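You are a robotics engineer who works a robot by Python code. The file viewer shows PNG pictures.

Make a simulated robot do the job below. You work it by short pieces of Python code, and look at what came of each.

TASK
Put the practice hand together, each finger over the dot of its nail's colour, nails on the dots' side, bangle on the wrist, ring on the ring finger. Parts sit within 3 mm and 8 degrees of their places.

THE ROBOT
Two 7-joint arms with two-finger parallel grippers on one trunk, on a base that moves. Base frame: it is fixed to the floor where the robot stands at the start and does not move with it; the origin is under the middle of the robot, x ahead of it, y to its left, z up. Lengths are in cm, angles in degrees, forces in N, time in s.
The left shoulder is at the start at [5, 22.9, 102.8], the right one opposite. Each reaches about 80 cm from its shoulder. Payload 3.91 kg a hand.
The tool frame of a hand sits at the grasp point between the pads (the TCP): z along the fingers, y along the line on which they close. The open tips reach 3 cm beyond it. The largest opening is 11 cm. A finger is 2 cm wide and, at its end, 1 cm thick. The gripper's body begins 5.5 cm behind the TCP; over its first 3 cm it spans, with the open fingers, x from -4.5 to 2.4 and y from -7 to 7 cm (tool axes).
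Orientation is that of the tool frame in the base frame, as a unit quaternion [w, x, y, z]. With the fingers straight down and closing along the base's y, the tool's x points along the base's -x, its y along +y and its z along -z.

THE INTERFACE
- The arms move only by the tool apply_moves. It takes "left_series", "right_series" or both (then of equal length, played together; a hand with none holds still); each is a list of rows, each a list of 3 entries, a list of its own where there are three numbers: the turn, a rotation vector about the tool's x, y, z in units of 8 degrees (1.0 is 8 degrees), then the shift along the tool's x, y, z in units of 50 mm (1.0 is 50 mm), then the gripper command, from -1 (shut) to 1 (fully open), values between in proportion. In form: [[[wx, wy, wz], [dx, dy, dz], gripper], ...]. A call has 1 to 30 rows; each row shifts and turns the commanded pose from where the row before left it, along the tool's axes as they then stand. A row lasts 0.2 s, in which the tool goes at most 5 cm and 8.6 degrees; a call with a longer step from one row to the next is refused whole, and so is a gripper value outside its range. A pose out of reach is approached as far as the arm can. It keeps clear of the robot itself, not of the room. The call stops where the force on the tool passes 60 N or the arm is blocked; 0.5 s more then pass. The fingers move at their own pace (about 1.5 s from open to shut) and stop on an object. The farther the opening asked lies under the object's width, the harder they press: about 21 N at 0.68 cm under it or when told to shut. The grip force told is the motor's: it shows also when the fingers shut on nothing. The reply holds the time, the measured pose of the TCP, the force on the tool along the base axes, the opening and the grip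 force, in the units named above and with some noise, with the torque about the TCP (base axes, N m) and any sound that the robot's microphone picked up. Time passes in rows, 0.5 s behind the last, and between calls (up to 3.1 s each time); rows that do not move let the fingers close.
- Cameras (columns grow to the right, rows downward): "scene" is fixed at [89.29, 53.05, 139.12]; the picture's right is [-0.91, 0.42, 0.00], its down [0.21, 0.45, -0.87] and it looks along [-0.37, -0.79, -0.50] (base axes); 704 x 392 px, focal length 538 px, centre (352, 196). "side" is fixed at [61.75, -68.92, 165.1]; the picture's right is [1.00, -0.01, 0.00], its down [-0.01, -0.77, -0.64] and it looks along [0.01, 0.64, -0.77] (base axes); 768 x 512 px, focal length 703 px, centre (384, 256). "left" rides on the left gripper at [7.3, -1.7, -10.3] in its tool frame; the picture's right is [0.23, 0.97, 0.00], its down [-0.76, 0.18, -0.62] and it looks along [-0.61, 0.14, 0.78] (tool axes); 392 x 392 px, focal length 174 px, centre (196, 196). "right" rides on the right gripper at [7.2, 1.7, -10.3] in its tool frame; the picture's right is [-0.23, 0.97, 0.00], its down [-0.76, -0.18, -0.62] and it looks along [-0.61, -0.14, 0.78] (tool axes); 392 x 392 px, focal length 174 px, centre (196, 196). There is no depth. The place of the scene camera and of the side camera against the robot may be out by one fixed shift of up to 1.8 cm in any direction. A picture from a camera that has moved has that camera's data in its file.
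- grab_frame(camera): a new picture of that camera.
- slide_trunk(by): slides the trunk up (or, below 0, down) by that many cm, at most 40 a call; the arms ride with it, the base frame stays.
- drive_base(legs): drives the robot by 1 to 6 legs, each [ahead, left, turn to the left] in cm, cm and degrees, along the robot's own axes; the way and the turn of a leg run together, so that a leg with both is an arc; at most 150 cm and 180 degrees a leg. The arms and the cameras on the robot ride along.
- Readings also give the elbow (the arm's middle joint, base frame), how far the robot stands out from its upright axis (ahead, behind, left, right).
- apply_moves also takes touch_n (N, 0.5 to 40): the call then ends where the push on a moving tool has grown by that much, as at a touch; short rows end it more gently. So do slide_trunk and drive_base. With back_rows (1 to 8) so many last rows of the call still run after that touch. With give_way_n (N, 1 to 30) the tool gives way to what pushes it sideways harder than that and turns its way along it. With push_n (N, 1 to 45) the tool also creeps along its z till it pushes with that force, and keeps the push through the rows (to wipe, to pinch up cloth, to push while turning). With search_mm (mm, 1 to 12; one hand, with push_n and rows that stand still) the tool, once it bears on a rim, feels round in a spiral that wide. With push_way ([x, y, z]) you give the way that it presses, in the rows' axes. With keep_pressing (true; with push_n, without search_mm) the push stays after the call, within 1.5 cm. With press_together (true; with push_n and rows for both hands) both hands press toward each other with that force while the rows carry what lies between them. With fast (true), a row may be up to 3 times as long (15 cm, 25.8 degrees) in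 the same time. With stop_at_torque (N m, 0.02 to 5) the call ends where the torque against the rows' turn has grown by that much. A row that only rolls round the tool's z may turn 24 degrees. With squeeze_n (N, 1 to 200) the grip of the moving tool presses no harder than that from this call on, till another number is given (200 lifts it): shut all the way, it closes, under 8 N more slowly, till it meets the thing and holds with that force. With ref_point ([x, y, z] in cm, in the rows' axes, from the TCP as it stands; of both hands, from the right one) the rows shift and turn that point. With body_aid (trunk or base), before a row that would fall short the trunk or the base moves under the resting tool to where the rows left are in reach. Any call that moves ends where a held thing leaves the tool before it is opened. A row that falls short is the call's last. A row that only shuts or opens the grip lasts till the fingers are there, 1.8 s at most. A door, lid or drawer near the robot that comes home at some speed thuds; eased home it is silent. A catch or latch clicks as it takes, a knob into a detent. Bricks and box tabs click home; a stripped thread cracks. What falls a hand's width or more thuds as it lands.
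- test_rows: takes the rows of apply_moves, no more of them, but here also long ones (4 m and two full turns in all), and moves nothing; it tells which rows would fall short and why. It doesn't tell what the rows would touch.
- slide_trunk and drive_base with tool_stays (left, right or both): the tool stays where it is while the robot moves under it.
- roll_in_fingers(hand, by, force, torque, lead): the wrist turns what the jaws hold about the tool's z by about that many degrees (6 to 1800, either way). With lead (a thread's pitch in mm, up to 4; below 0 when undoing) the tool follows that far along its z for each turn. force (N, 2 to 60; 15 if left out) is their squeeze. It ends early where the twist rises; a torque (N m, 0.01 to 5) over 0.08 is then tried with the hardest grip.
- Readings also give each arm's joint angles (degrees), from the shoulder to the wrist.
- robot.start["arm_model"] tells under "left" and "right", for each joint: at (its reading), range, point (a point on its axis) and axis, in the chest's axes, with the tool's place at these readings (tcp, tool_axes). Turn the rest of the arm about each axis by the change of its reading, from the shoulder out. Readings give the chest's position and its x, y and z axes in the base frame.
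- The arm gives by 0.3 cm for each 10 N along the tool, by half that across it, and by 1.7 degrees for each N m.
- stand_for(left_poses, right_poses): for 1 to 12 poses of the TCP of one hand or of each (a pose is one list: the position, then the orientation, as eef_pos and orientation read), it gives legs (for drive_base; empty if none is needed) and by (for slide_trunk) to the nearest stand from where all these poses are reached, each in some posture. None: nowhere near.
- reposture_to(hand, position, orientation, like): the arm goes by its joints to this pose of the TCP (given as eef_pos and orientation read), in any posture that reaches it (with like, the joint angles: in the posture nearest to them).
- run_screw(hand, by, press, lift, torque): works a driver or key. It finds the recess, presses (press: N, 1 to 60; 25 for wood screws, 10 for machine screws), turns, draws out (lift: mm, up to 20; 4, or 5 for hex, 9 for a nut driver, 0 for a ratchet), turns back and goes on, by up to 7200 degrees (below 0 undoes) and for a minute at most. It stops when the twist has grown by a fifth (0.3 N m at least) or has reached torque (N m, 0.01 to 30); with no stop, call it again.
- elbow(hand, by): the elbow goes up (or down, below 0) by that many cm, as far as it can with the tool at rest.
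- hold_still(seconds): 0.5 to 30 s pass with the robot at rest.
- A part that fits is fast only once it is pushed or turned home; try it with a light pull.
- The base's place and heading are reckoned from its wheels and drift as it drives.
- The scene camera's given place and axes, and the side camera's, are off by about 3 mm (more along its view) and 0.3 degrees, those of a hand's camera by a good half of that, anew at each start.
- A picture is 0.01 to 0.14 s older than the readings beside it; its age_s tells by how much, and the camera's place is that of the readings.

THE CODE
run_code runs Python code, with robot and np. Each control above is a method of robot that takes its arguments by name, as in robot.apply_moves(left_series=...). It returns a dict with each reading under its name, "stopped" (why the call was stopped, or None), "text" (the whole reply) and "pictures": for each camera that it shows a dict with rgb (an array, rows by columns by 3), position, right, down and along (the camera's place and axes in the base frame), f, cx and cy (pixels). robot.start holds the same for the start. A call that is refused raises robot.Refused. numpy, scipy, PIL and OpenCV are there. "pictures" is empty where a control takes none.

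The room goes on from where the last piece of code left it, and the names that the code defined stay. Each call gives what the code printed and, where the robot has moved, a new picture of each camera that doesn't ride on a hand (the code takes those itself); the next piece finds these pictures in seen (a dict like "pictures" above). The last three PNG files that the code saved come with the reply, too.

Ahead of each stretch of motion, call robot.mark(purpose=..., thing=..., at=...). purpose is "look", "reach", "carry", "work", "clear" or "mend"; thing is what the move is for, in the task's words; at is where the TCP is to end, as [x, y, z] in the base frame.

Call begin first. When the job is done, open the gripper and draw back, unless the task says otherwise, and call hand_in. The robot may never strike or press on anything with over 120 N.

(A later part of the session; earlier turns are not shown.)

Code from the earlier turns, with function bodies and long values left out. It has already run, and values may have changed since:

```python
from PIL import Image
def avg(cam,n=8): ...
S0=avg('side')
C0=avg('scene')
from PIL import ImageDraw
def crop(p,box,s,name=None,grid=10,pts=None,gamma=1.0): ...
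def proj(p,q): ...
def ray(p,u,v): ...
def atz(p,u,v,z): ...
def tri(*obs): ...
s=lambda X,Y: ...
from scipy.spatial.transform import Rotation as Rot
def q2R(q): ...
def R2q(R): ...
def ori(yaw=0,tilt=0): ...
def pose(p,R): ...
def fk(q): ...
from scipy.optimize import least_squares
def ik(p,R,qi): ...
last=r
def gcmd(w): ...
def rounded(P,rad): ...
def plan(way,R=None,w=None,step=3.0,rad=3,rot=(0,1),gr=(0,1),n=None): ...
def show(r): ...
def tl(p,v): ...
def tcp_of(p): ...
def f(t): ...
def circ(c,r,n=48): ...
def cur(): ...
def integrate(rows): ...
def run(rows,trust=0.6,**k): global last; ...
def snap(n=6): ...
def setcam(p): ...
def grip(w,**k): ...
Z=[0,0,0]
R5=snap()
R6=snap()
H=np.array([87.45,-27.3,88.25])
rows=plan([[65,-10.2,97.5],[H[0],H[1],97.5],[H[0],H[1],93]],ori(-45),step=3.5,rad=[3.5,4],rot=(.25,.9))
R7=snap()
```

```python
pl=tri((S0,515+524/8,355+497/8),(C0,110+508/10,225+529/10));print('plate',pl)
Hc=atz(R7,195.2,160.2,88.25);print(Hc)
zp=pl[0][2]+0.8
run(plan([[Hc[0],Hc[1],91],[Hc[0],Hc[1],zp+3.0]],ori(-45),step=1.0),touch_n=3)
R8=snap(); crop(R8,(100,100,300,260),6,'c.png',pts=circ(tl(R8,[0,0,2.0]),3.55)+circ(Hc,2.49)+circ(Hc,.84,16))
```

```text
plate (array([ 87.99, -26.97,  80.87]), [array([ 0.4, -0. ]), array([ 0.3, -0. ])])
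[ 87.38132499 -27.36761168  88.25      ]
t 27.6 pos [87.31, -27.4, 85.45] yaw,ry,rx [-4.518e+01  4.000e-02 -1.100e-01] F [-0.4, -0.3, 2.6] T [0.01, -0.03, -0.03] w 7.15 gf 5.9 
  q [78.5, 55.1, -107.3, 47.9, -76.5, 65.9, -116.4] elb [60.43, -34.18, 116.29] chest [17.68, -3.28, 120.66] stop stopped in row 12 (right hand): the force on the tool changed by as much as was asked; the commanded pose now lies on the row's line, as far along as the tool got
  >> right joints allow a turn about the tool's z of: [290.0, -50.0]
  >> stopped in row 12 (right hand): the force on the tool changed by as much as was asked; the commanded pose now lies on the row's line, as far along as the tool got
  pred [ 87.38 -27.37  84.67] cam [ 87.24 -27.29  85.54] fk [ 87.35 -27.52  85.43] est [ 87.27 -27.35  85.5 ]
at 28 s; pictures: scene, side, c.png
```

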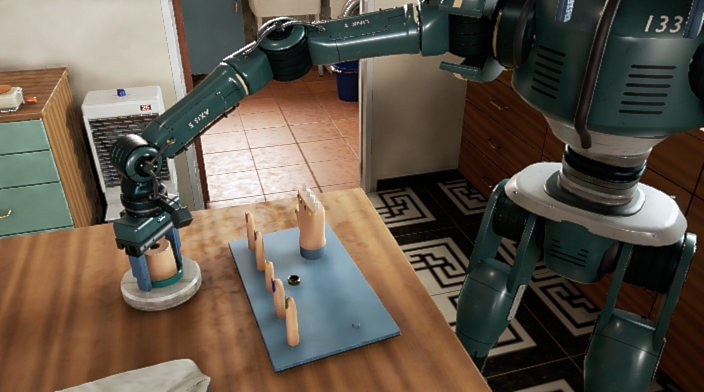

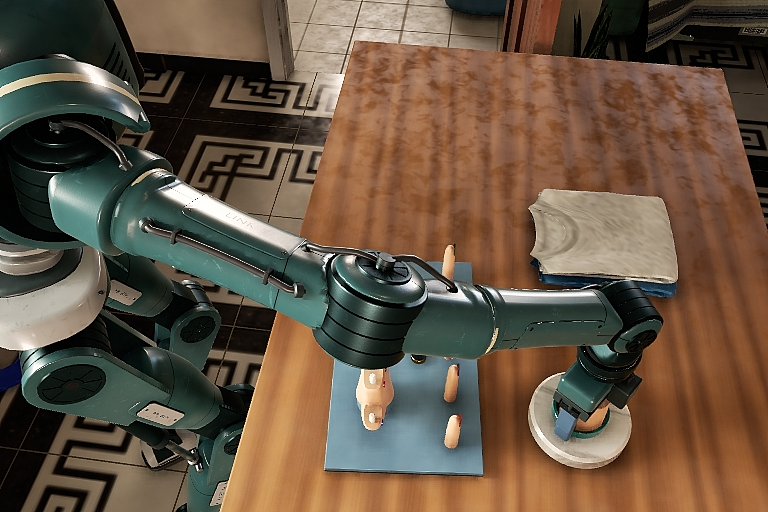

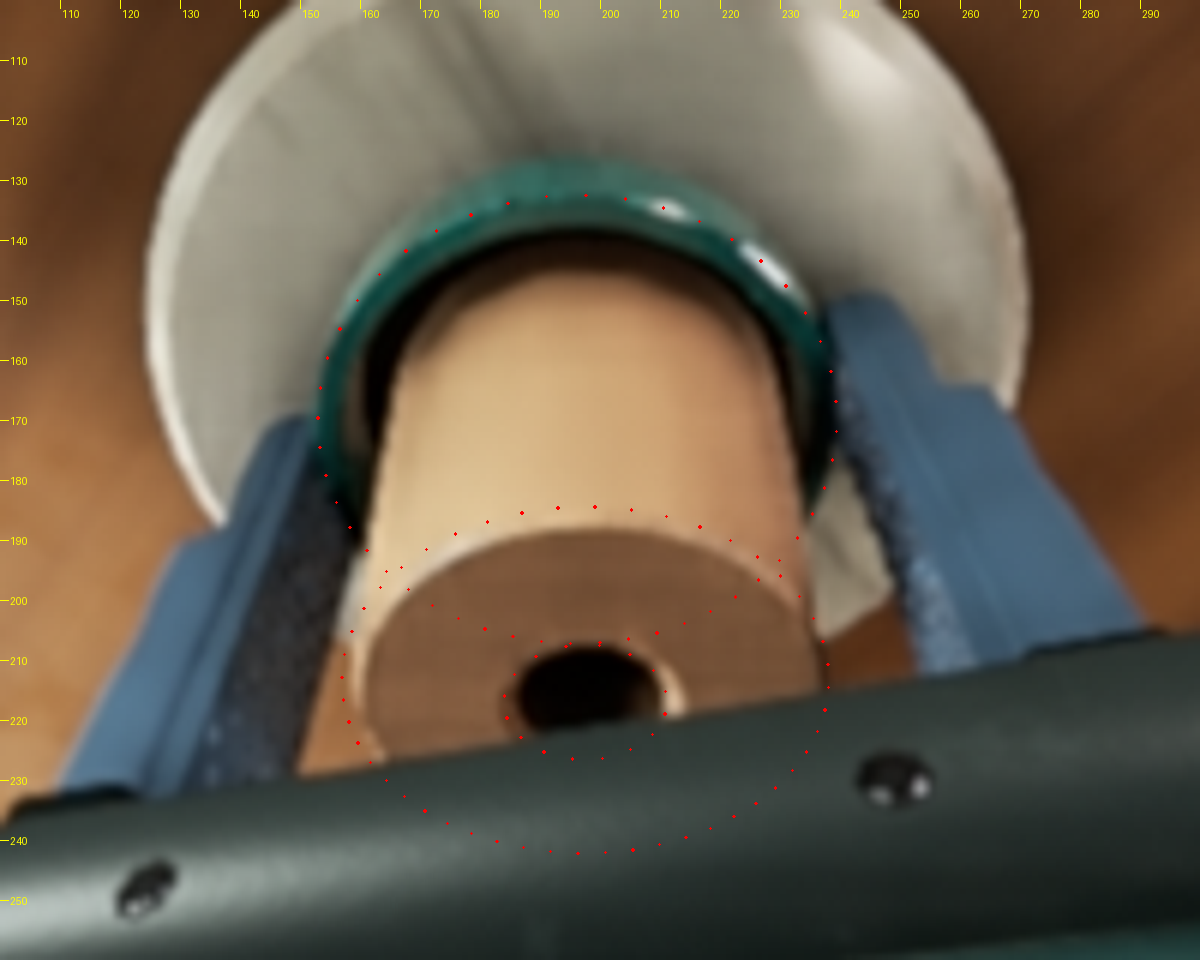

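```python
pts=circ([87.92,-26.88,81.5],2.85)+circ([87.92,-26.88,81.5],6.0)+circ([87.92,-26.88,79.5],6.4)
crop(S0,(515,355,645,480),7,'a.png',pts=pts); crop(C0,(110,225,215,320),8,'b.png',pts=pts)
C=avg('scene',4);crop(C,(110,225,215,320),8,'c.png')
```

```text
at 28 s; pictures: a.png, b.png, c.png
```

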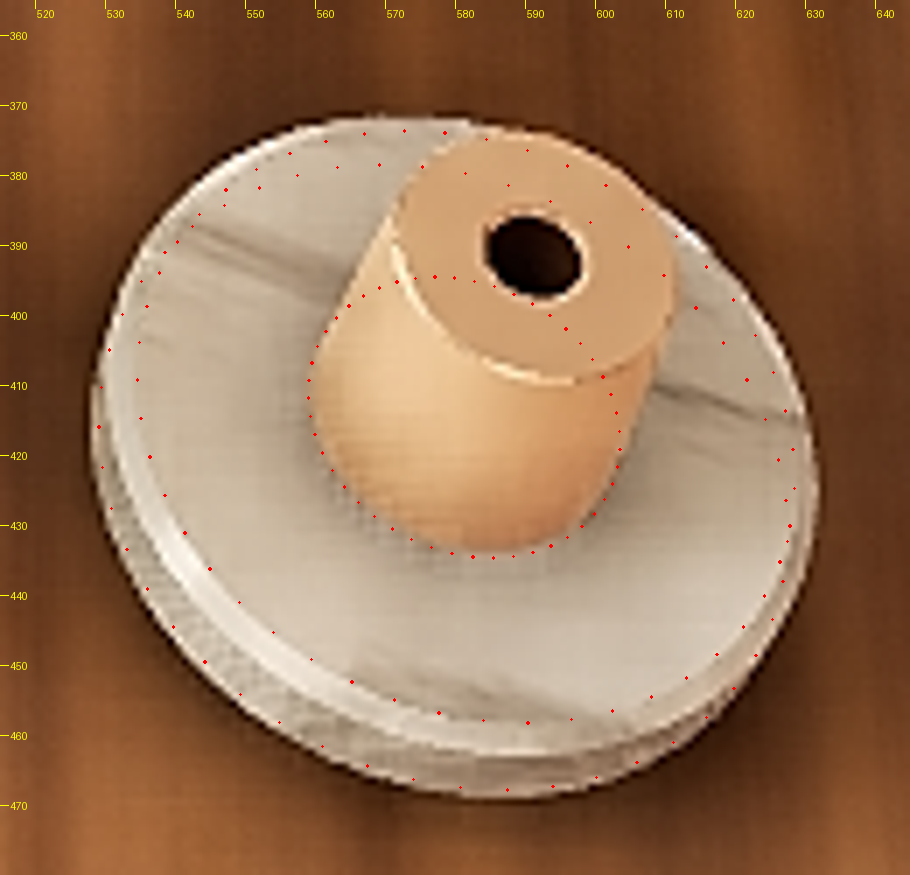

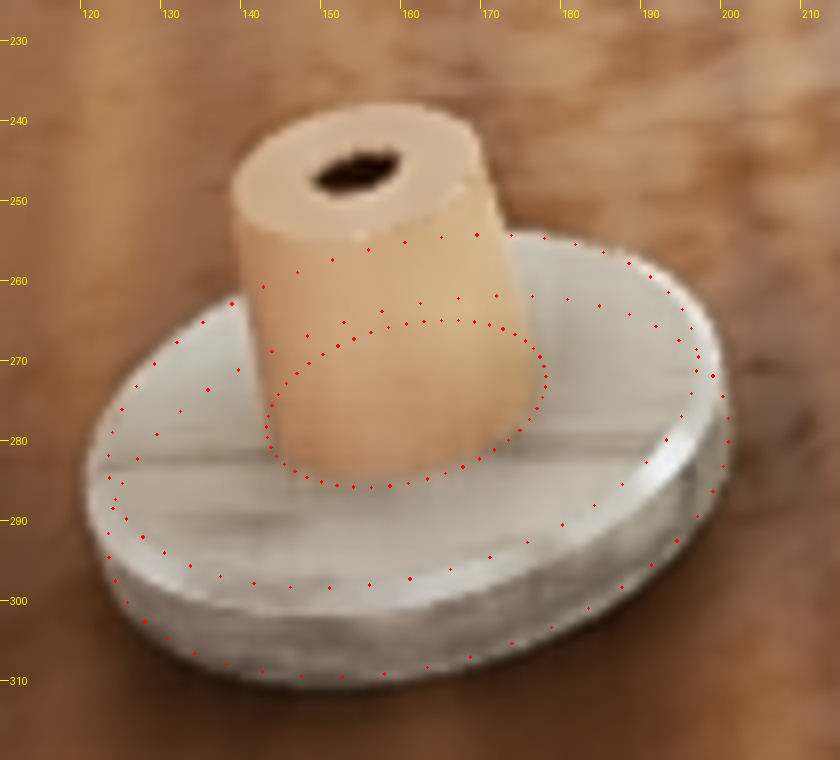

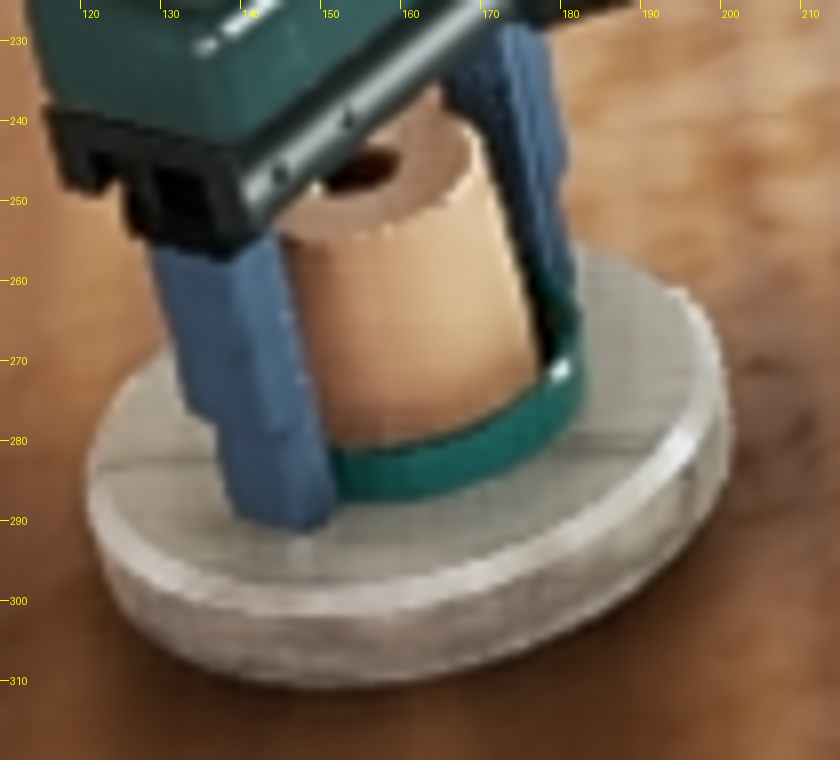

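```python
robot.mark(purpose='clear',thing='bangle',at=[87.3,-27.35,93])
grip(8.6)
PC=np.array([60.74,-24.3,92.4])
p,_=cur()
rows=plan([[p[0],p[1],101],[PC[0],PC[1],101],[PC[0],PC[1],98]],ori(-93),5.0,step=3.8,rad=[8,3],rot=(.2,.9),gr=(.3,.8))
print(len(rows),robot.test_rows(right_series=rows)['text'])
robot.mark(purpose='reach',thing='palm of the practice hand',at=[PC[0],PC[1],92.8])
run(rows)
R9=snap(); crop(R9,(110,90,290,250),7,'c.png',pts=[PC+Rot.from_euler('z',-3,degrees=True).apply([0,k*2.3,z]) for k in(-1.5,-.5,.5,1.5) for z in(0,1.3)])
C9=avg('scene',4);crop(C9,(265,140,355,270),8,'b.png')
S9=avg('side',4);crop(S9,(515,355,645,480),7,'a.png',pts=circ([87.92,-26.88,82.8],3.58)+circ([87.92,-26.88,81.5],3.58))
```

```text
t 28.1 pos [87.36, -27.42, 85.44] yaw,ry,rx [-4.518e+01 -1.100e-01 -4.000e-02] F [-0.3, -0.2, 0.1] T [0.01, -0.03, 0.02] w 8.56 gf 0.1 
  q [78.5, 55.0, -107.3, 47.7, -76.4, 66.0, -116.6] elb [60.52, -34.01, 116.12] chest [17.7, -3.28, 120.67] stop None
  >> right joints allow a turn about the tool's z of: [290.0, -50.0]
  pred [ 87.27 -27.35  85.5 ] cam [ 87.29 -27.32  85.54] fk [ 87.38 -27.52  85.43] est [ 87.29 -27.36  85.49]
15 every row is in reach
t 31.4 pos [60.74, -24.47, 98.23] yaw,ry,rx [-93.08   0.16   0.  ] F [0.4, 0.1, -0.5] T [-0.02, -0.01, -0.01] w 5.24 gf 0.0 
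  q [101.6, 98.2, -108.8, 131.9, -96.2, 85.6, -25.5] elb [44.71, -49.95, 119.64] chest [17.7, -3.29, 120.69] stop None
  >> right joints allow a turn about the tool's z of: [190.0, -140.0]
  pred [ 60.74 -24.3   98.  ] cam [ 60.74 -24.37  98.18] fk [ 60.82 -24.54  98.07] est [ 60.74 -24.35  98.08]
at 31 s; pictures: scene, side, c.png, b.png, a.png
```

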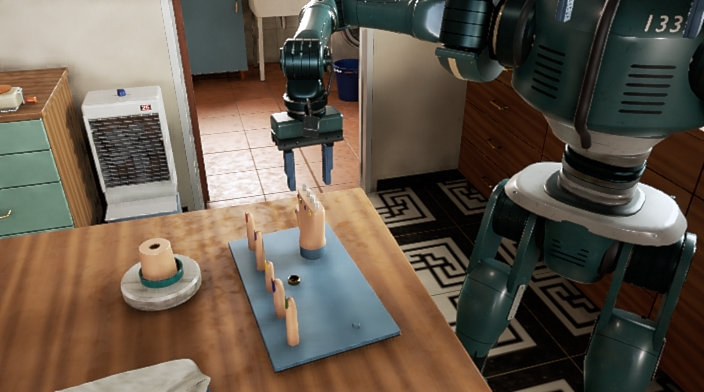

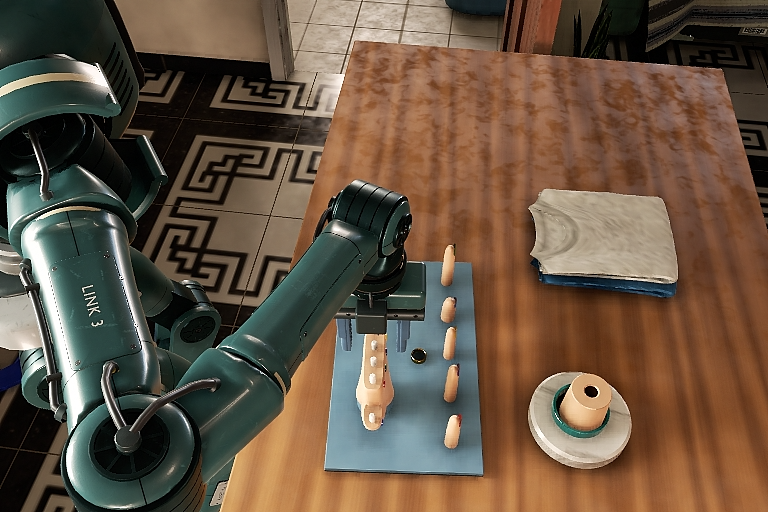

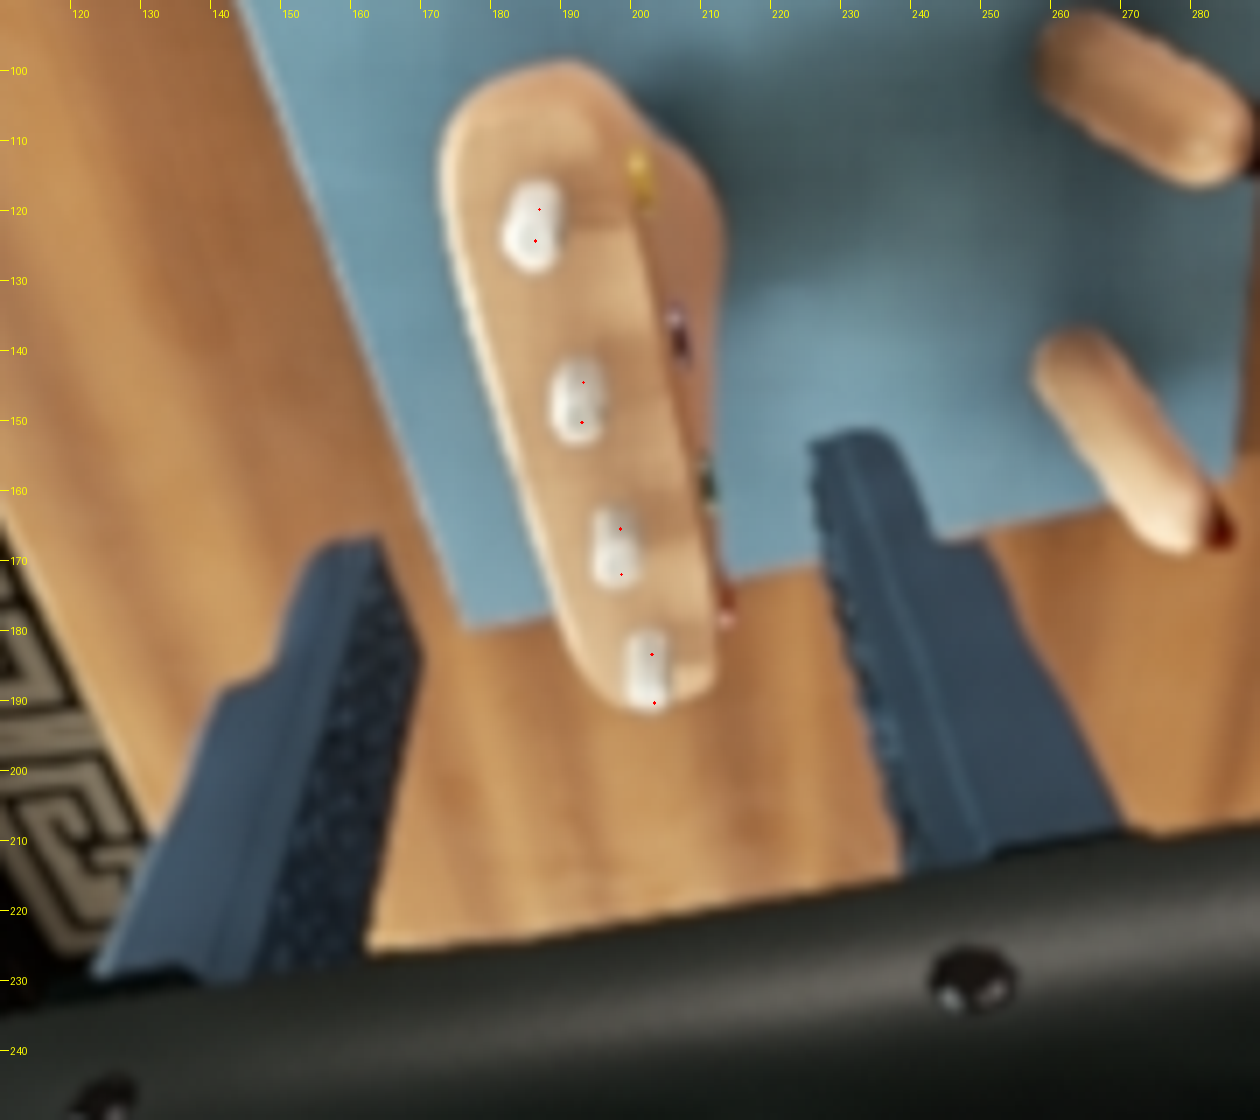

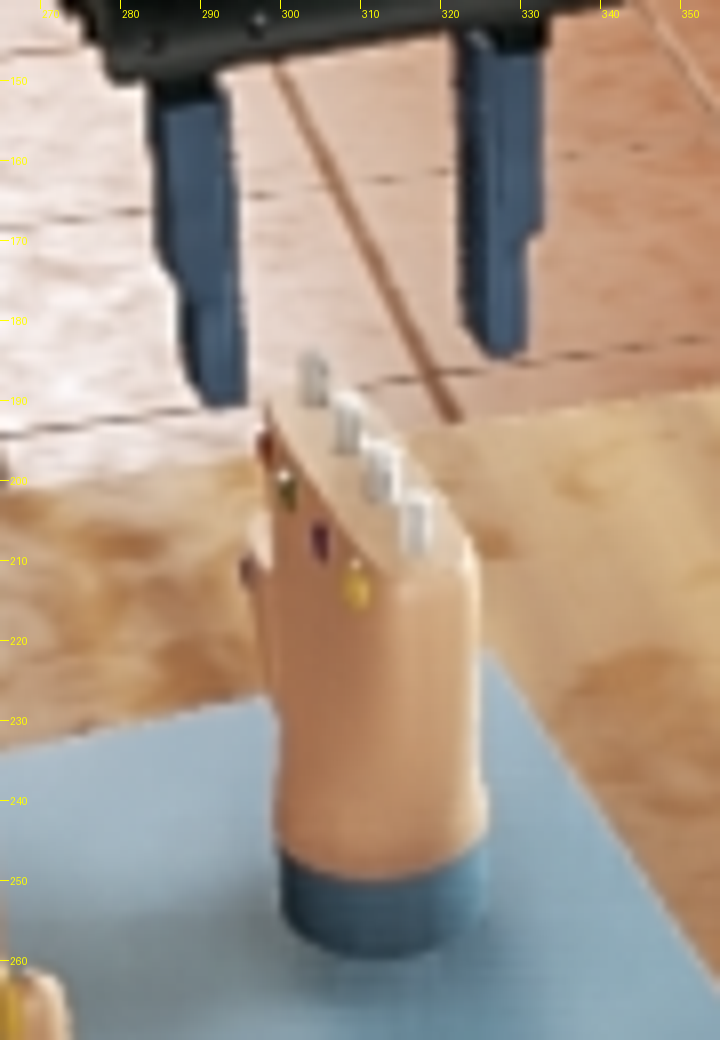

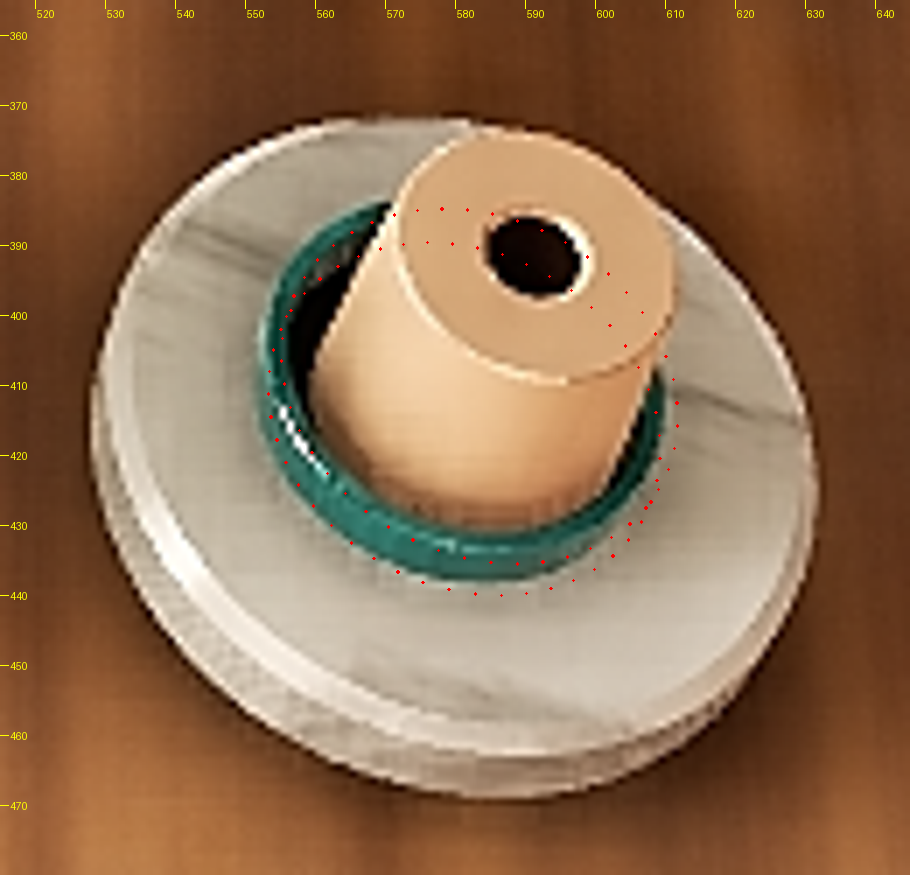

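```python
from scipy.ndimage import map_coordinates
from scipy.spatial import ConvexHull
def samp(img,uv):
    uv=np.asarray(uv);return np.stack([map_coordinates(img[...,c],[uv[...,1]-.5,uv[...,0]-.5],order=1,mode='nearest') for c in range(img.shape[2])],-1)
def hull_edges(p,P3,keep=None,W=3.0,sp=1.0,minc=25):
    uv=proj(p,np.array(P3));h=uv[ConvexHull(uv).vertices];h=np.vstack([h,h[:1]])
    s=np.r_[0,np.cumsum(np.linalg.norm(np.diff(h,axis=0),axis=1))];ss=np.arange(0,s[-1],sp)
    I=lambda x:np.stack([np.interp(x%s[-1],s,h[:,i]) for i in(0,1)],-1)
    Q=I(ss);Tn=I(ss+.7)-I(ss-.7);Tn/=np.linalg.norm(Tn,axis=1)[:,None];N=np.stack([Tn[:,1],-Tn[:,0]],-1)
    t=np.arange(-W,W+.01,.1);out=[]
    for q,n in zip(Q,N):
        if keep and not keep(q,n): continue
        a=samp(p['rgb'],q+np.outer(t+.7,n))-samp(p['rgb'],q+np.outer(t-.7,n));g=np.linalg.norm(a,axis=1);i=g.argmax()
        if g[i]<minc or i<2 or i>len(t)-3: continue
        m=(g>.7*g[i])&(abs(t-t[i])<1.3);out.append(q+n*(t[m]*g[m]).sum()/g[m].sum())
    return np.array(out)
def hull_dist(p,P3,E):
    eq=ConvexHull(proj(p,np.array(P3))).equations;return (E@eq[:,:2].T+eq[:,2]).max(1)
def fit(model,x0,views,it=3,W=3.0,prior=None,minc=25):
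    x=np.array(x0,float)
    for k in range(it):
        Es=[hull_edges(p,model(x),keep,W if k==0 else min(W,1.8),minc=minc) for p,keep in views]
        f=lambda x:np.concatenate([hull_dist(p,model(x),E) for (p,_),E in zip(views,Es) if len(E)]+([prior(x)] if prior else []))
        o=least_squares(f,x,loss='soft_l1',f_scale=.3);x=o.x
    return x,np.sqrt(np.median(o.fun**2)),Es
def drawE(p,box,s,E,pts=None,name=None):
    im=crop(p,box,s,pts=pts);d=ImageDraw.Draw(im)
    for u,v in E: X=(u-box[0])*s;Y=(v-box[1])*s;d.ellipse([X-1,Y-1,X+1,Y+1],fill='lime')
    if name: im.save(name)
    return im
mb=lambda x:circ([x[0],x[1],81.55],x[2])+circ([x[0],x[1],81.5+x[3]],x[2])
mp=lambda x:circ([x[0],x[1],79.5],x[2],90)+circ([x[0],x[1],81.2],x[2],90)+circ([x[0],x[1],81.5],x[2]-.35,90)
mw=lambda x:circ([x[0],x[1],81.5],x[2])+circ([x[0],x[1],87.45],x[3])
def bang(S,C): return fit(mb,[87.8,-26.7,3.58,1.25],[(S,lambda q,n:not(q[0]>569 and q[1]<408)),(C,lambda q,n:not(139<q[0]<177 and q[1]<270))],prior=lambda x:[(x[3]-1.2)*10])
x,e,Es=bang(S9,C9);print('bangle',x,e)
drawE(S9,(535,365,625,450),9,Es[0],mb(x),'a.png');drawE(C9,(125,230,195,295),11,Es[1],mb(x),'b.png')
print('plate',fit(mp,[87.9,-26.9,6.5],[(S9,lambda q,n:n[1]<-.1 and not 578<q[0]<611 or abs(n[0])>.8),(C9,lambda q,n:n[1]<.3 and not 138<q[0]<175)])[:2])
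print('wrist',fit(mw,[87.9,-26.9,2.8,2.5],[(S0,None),(C0,None)],minc=12)[:2])
```

```text
bangle [ 87.67868379 -26.71728707   3.54709515   1.4647875 ] 0.211771878041759
plate (array([ 87.89924858, -26.87200426,   6.50889284]), np.float64(0.17694214012827314))
wrist (array([ 87.92542211, -26.84287927,   2.79766848,   2.5049433 ]), np.float64(0.2502478153919583))
at 31 s; pictures: a.png, b.png
```

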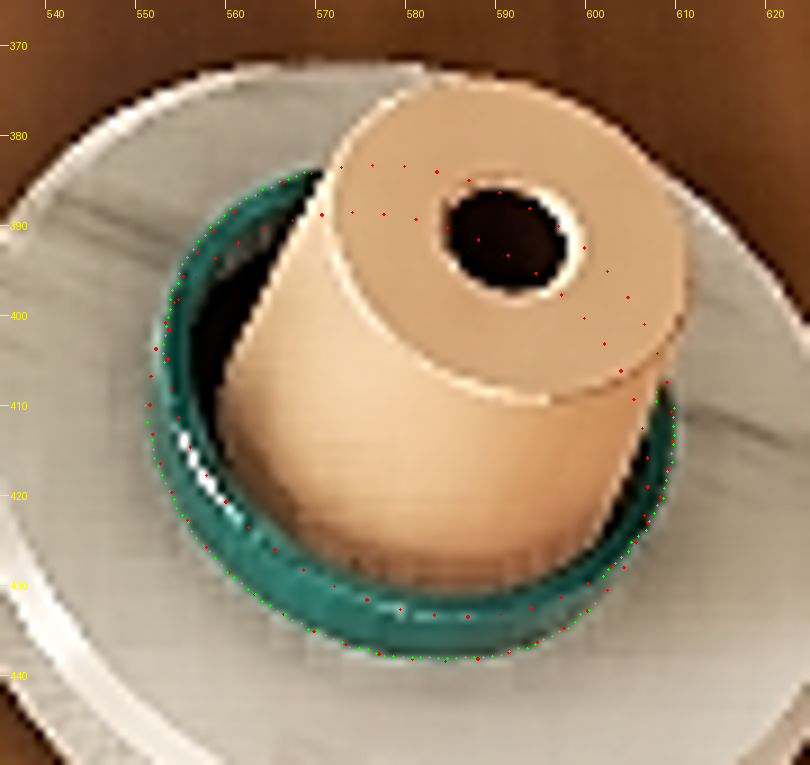

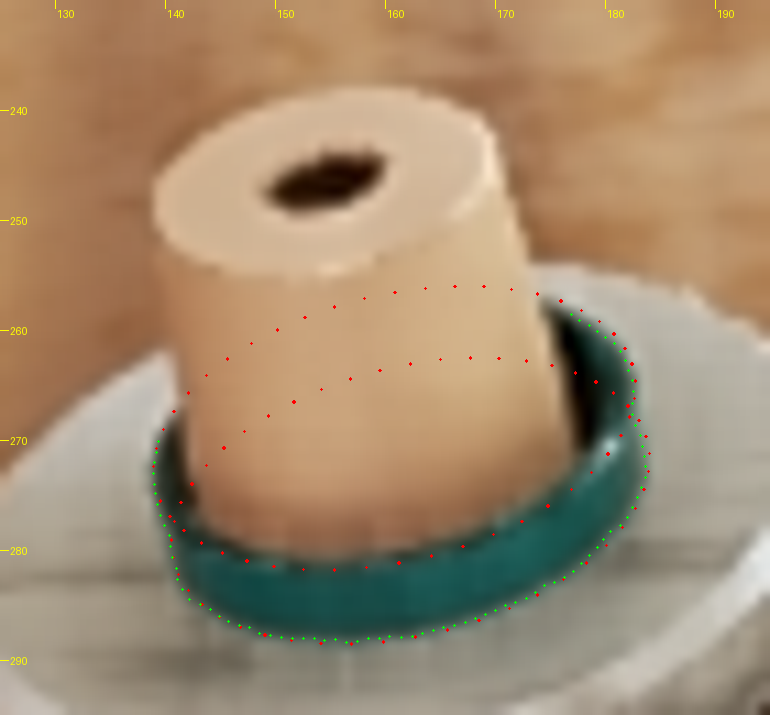

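```python
obs=[(533,226),(578,401),(616,547),(647,671)]
PG=np.array([atz(R9,110+X/7,90+Y/7,93.05) for X,Y in obs]);print(PG.round(2),PG.mean(0),np.degrees(np.arctan2(*(PG[0]-PG[3])[:2])))
PC=PG.mean(0)
run(plan([[PC[0],PC[1],95.5],[PC[0],PC[1],92.8]],ori(-93),4.6,step=1.6))
R10=snap()
run([[Z,Z,gcmd(w)] for w in(3.6,3.2,2.8,1.8)],squeeze_n=200)
R11=snap()
a=crop(R10,(140,90,260,240),6);b=crop(R11,(140,90,260,240),6);Image.fromarray(np.hstack([a,b])).save('c.png')
C11=avg('scene',4);crop(C11,(265,160,355,270),8,'b.png')
```

```text
[[ 60.86 -20.85  93.05]
 [ 60.74 -23.12  93.05]
 [ 60.63 -25.36  93.05]
 [ 60.5  -27.59  93.05]] [ 60.68381989 -24.23033747  93.05      ] 3.0673499431512936
t 32.7 pos [60.62, -24.31, 92.83] yaw,ry,rx [-93.08   0.16   0.  ] F [0.0, -0.6, -0.3] T [0.0, 0.02, 0.0] w 4.65 gf 0.0 
  q [94.8, 95.4, -114.4, 129.6, -103.1, 75.3, -23.6] elb [45.63, -49.36, 119.72] chest [17.71, -3.28, 120.69] stop None
  >> right joints allow a turn about the tool's z of: [190.0, -140.0]
  pred [ 60.68 -24.23  92.8 ] cam [ 60.61 -24.4   92.75] fk [ 60.72 -24.37  92.72] est [ 60.66 -24.28  92.8 ]
t 34.3 pos [60.63, -24.31, 92.84] yaw,ry,rx [-9.276e+01  8.000e-02  2.400e-01] F [0.5, -0.4, 0.5] T [-0.02, -0.01, 0.0] w 3.05 gf 21.2 
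  q [94.7, 95.4, -114.3, 129.6, -103.0, 75.3, -24.0] elb [45.63, -49.36, 119.72] chest [17.7, -3.28, 120.69] stop None
  >> right joints allow a turn about the tool's z of: [190.0, -140.0]
  pred [ 60.66 -24.28  92.8 ] cam [ 60.59 -24.21  92.79] fk [ 60.68 -24.36  92.73] est [ 60.64 -24.27  92.8 ]
at 34 s; pictures: scene, side, c.png, b.png
```

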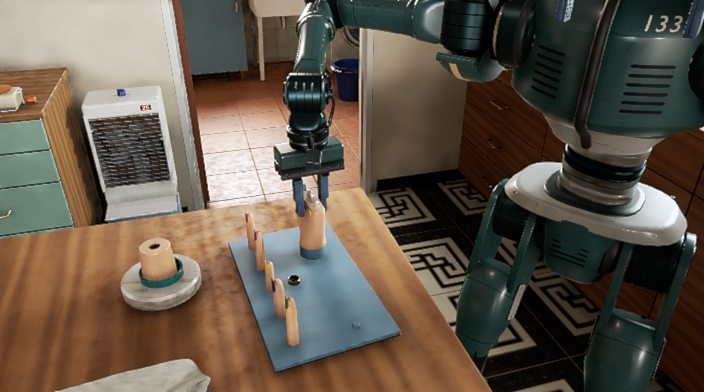

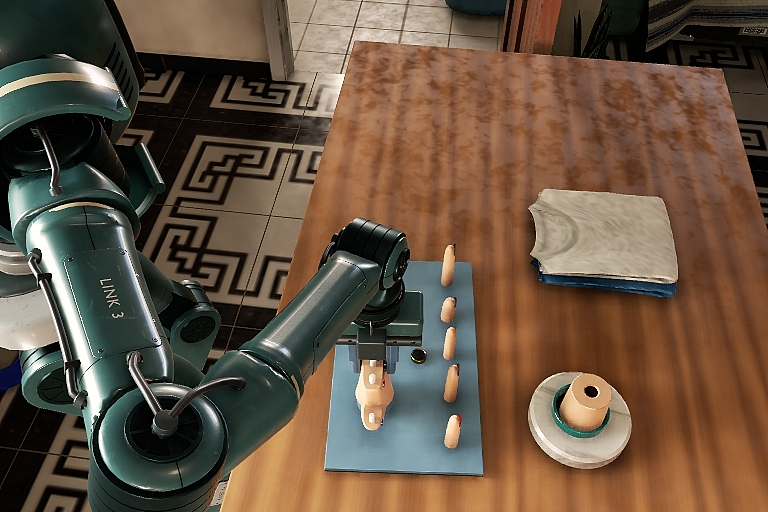

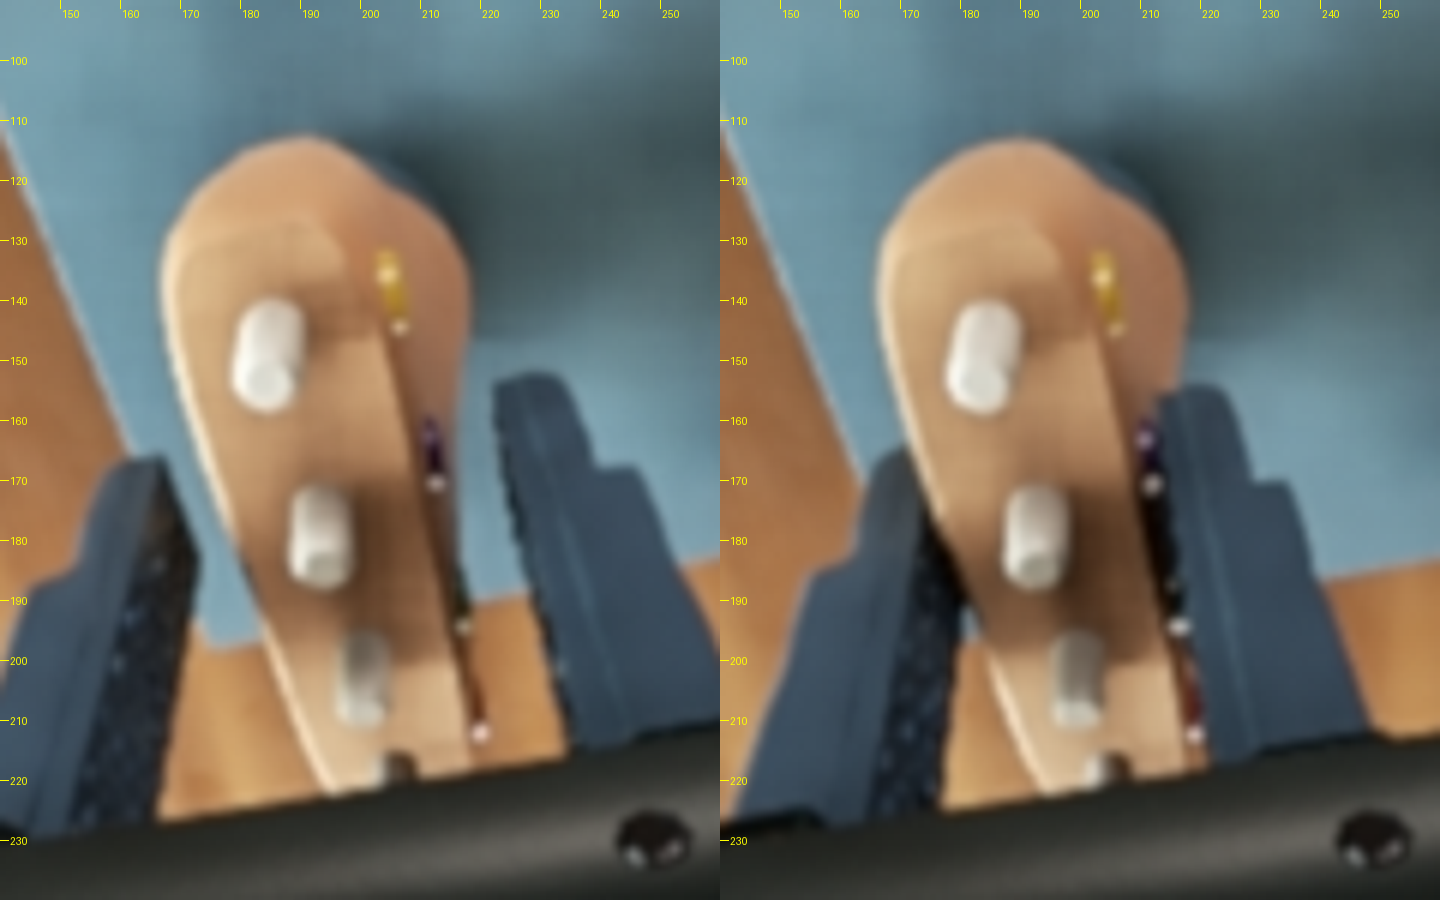

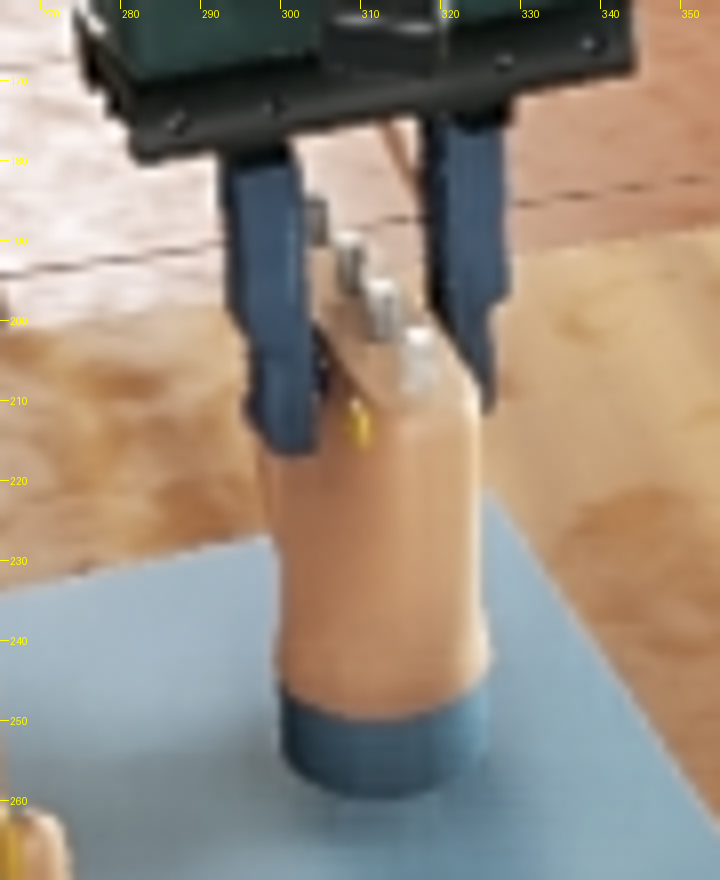

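```python
Hc=np.array([87.4,-27.35,88.3])
robot.mark(purpose='carry',thing='palm of the practice hand',at=[87.4,-27.35,98.1])
p,_=cur()
run(plan([p+[0,0,3]],ori(-93),step=1.4),touch_n=9)
if not last['stopped']:
    Cx=avg('scene',2);crop(Cx,(225,150,405,380),4,'a.png')
    d=np.abs(Cx['rgb'][300:380,260:405]/Cx['rgb'][300:380,260:405].mean()-C11['rgb'][300:380,260:405]/C11['rgb'][300:380,260:405].mean()).mean();print('mat change',d)
    if d<0.06 and last['right_force'][2]>-4:
        run(plan([[p[0],p[1],105.5],[Hc[0],Hc[1],105.5],[Hc[0],Hc[1],101.7]],ori(-93),step=3,rad=[4,3]))
R12=snap();C12=avg('scene',6);S12=avg('side',6)
a=crop(R11,(140,90,260,240),6);b=crop(R12,(140,90,260,240),6);Image.fromarray(np.hstack([a,b])).save('c.png')
a=crop(C12,(115,160,195,290),8);b=crop(S12,(555,320,645,450),8);Image.fromarray(np.hstack([a,b])).save('b.png')
```

```text
t 35.9 pos [60.74, -24.32, 95.73] yaw,ry,rx [-92.75  -0.     0.16] F [0.2, 0.4, -1.2] T [0.03, 0.0, 0.03] w 3.05 gf 20.4 
  q [96.9, 97.1, -109.6, 131.1, -99.0, 80.9, -25.1] elb [45.3, -49.17, 120.02] chest [17.71, -3.28, 120.69] stop None
  >> right joints allow a turn about the tool's z of: [190.0, -140.0]
  pred [ 60.64 -24.27  95.8 ] cam [ 60.59 -24.27  95.93] fk [ 60.79 -24.4   95.78] est [ 60.65 -24.28  95.81]
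mat change 0.02402103898635518
t 39.7 pos [87.56, -27.37, 101.77] yaw,ry,rx [-9.308e+01  8.000e-02 -8.000e-02] F [0.3, 0.0, -1.1] T [-0.05, -0.02, 0.0] w 3.05 gf 20.6 
  q [96.2, 62.2, -101.0, 58.2, -84.7, 86.9, -63.8] elb [59.14, -37.22, 122.22] chest [17.61, -3.11, 120.86] stop None
  >> right joints allow a turn about the tool's z of: [230.0, -100.0]
  pred [ 87.4  -27.35 101.7 ] cam [ 87.43 -27.32 101.72] fk [ 87.46 -27.44 101.76] est [ 87.44 -27.35 101.72]
at 40 s; pictures: scene, side, a.png, c.png, b.png
```

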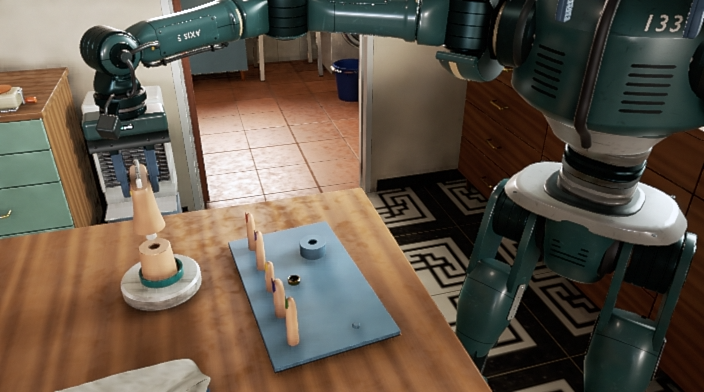

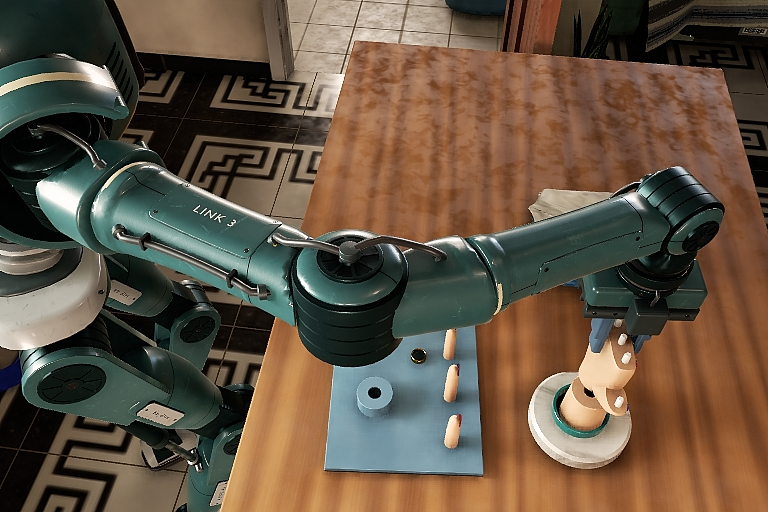

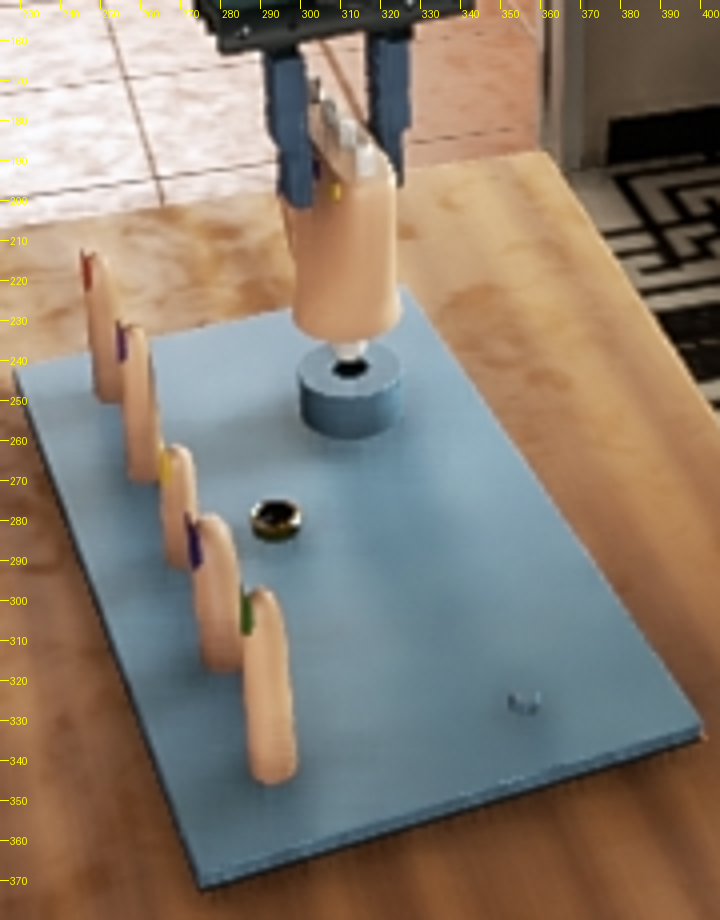

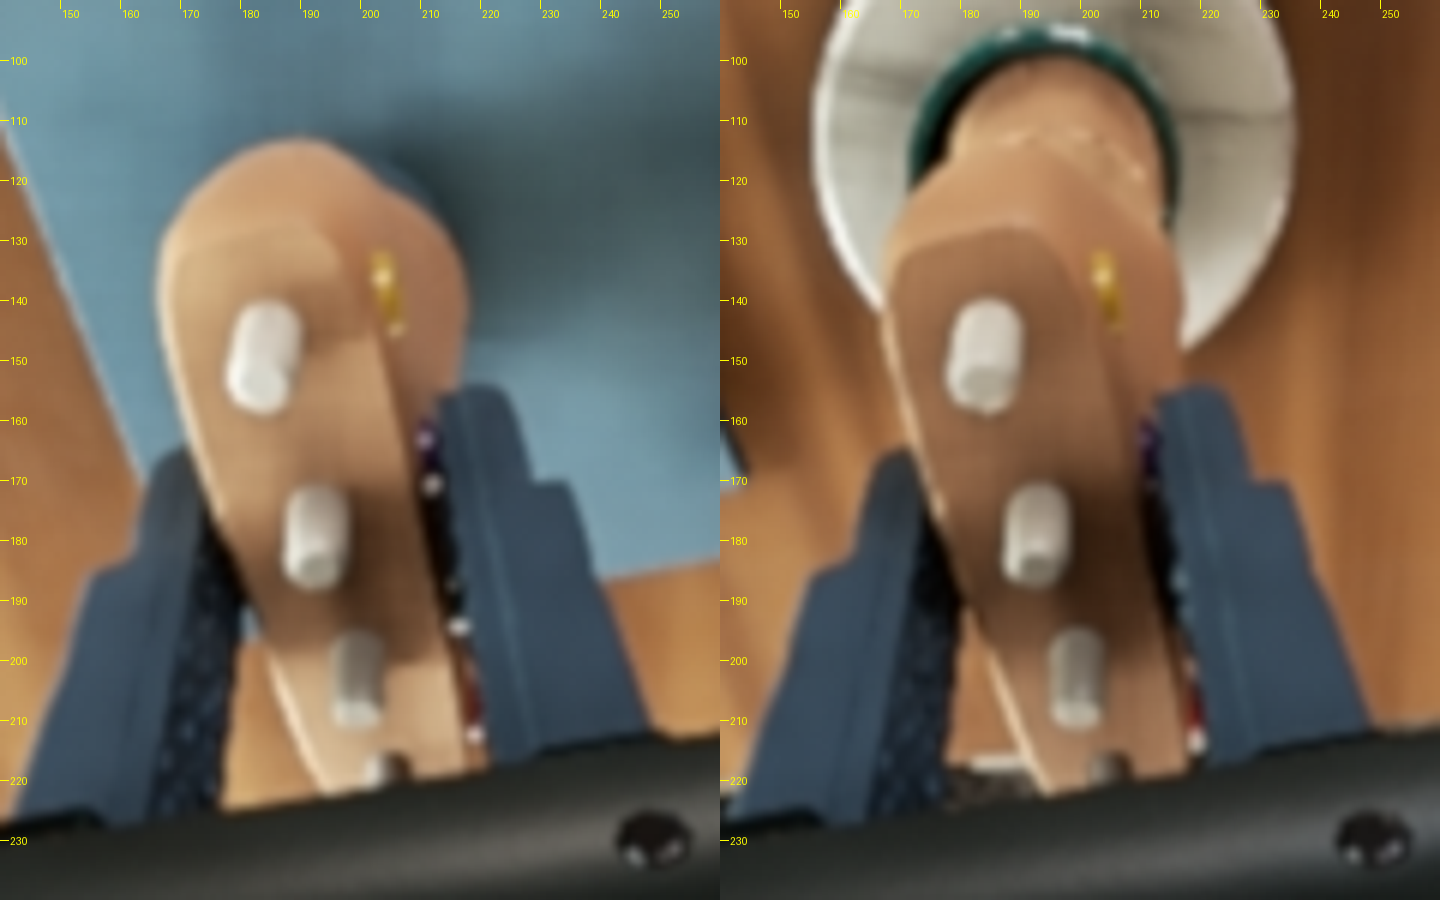

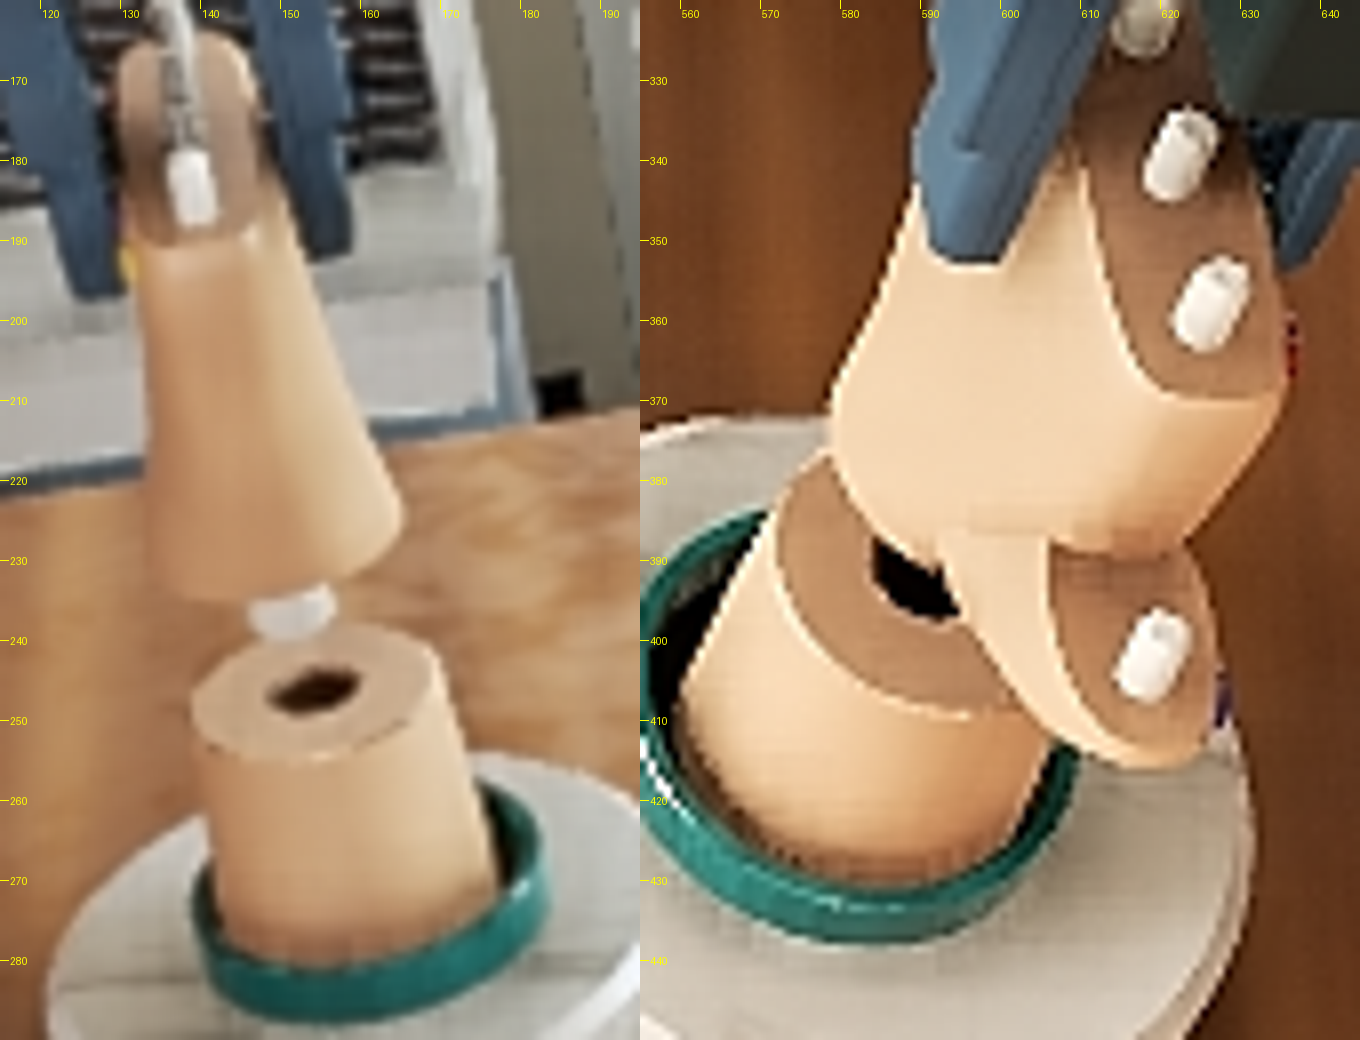

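```python
mh=lambda x:circ([x[0],x[1],80.0],x[2])+circ([x[0],x[1],x[3]],x[2])
xh,e,Es=fit(mh,[61.2,-23.9,2.45,82.4],[(S12,None),(C12,None)],minc=8);print('holder',xh,e)
mpb=lambda x:circ(x[:3],2.5)+circ([x[0],x[1],x[2]+3],2.1)
x,e,Es=fit(mpb,[87.9,-26.86,91.4],[(S12,lambda q,n:q[1]>365 and q[0]<592),(C12,lambda q,n:q[1]>219)],minc=12);print('palm foot',x,e)
a=drawE(C12,(125,205,180,265),12,Es[1],mpb(x)+circ([87.91,-26.86,x[2]-1.7],.8,16));b=drawE(S12,(565,355,620,415),12,Es[0],mpb(x));Image.fromarray(np.hstack([a,b])).save('b.png')
print('thumb peg start',atz(S0,372.0,417.7,87.4), 'now',atz(S12,555+(1153-640)/8,320+655/8,87.4+8.92))
print('red peg start',atz(S0,372.8,378.6,92.2),'now',atz(S12,555+(1211-640)/8,320+305/8,92.2+8.92))
```

```text
holder [ 61.11791197 -23.90155337   2.3793361   82.40861103] 0.20656557161061073
palm foot [ 88.00593011 -26.9307249   91.38316082] 0.14059906520429877
thumb peg start [ 60.7939289  -29.97853128  87.4       ] now [ 87.66249679 -32.91820936  96.32      ]
red peg start [ 60.9555527  -27.37668434  92.2       ] now [ 87.76816246 -30.35080529 101.12      ]
at 40 s; pictures: b.png
```

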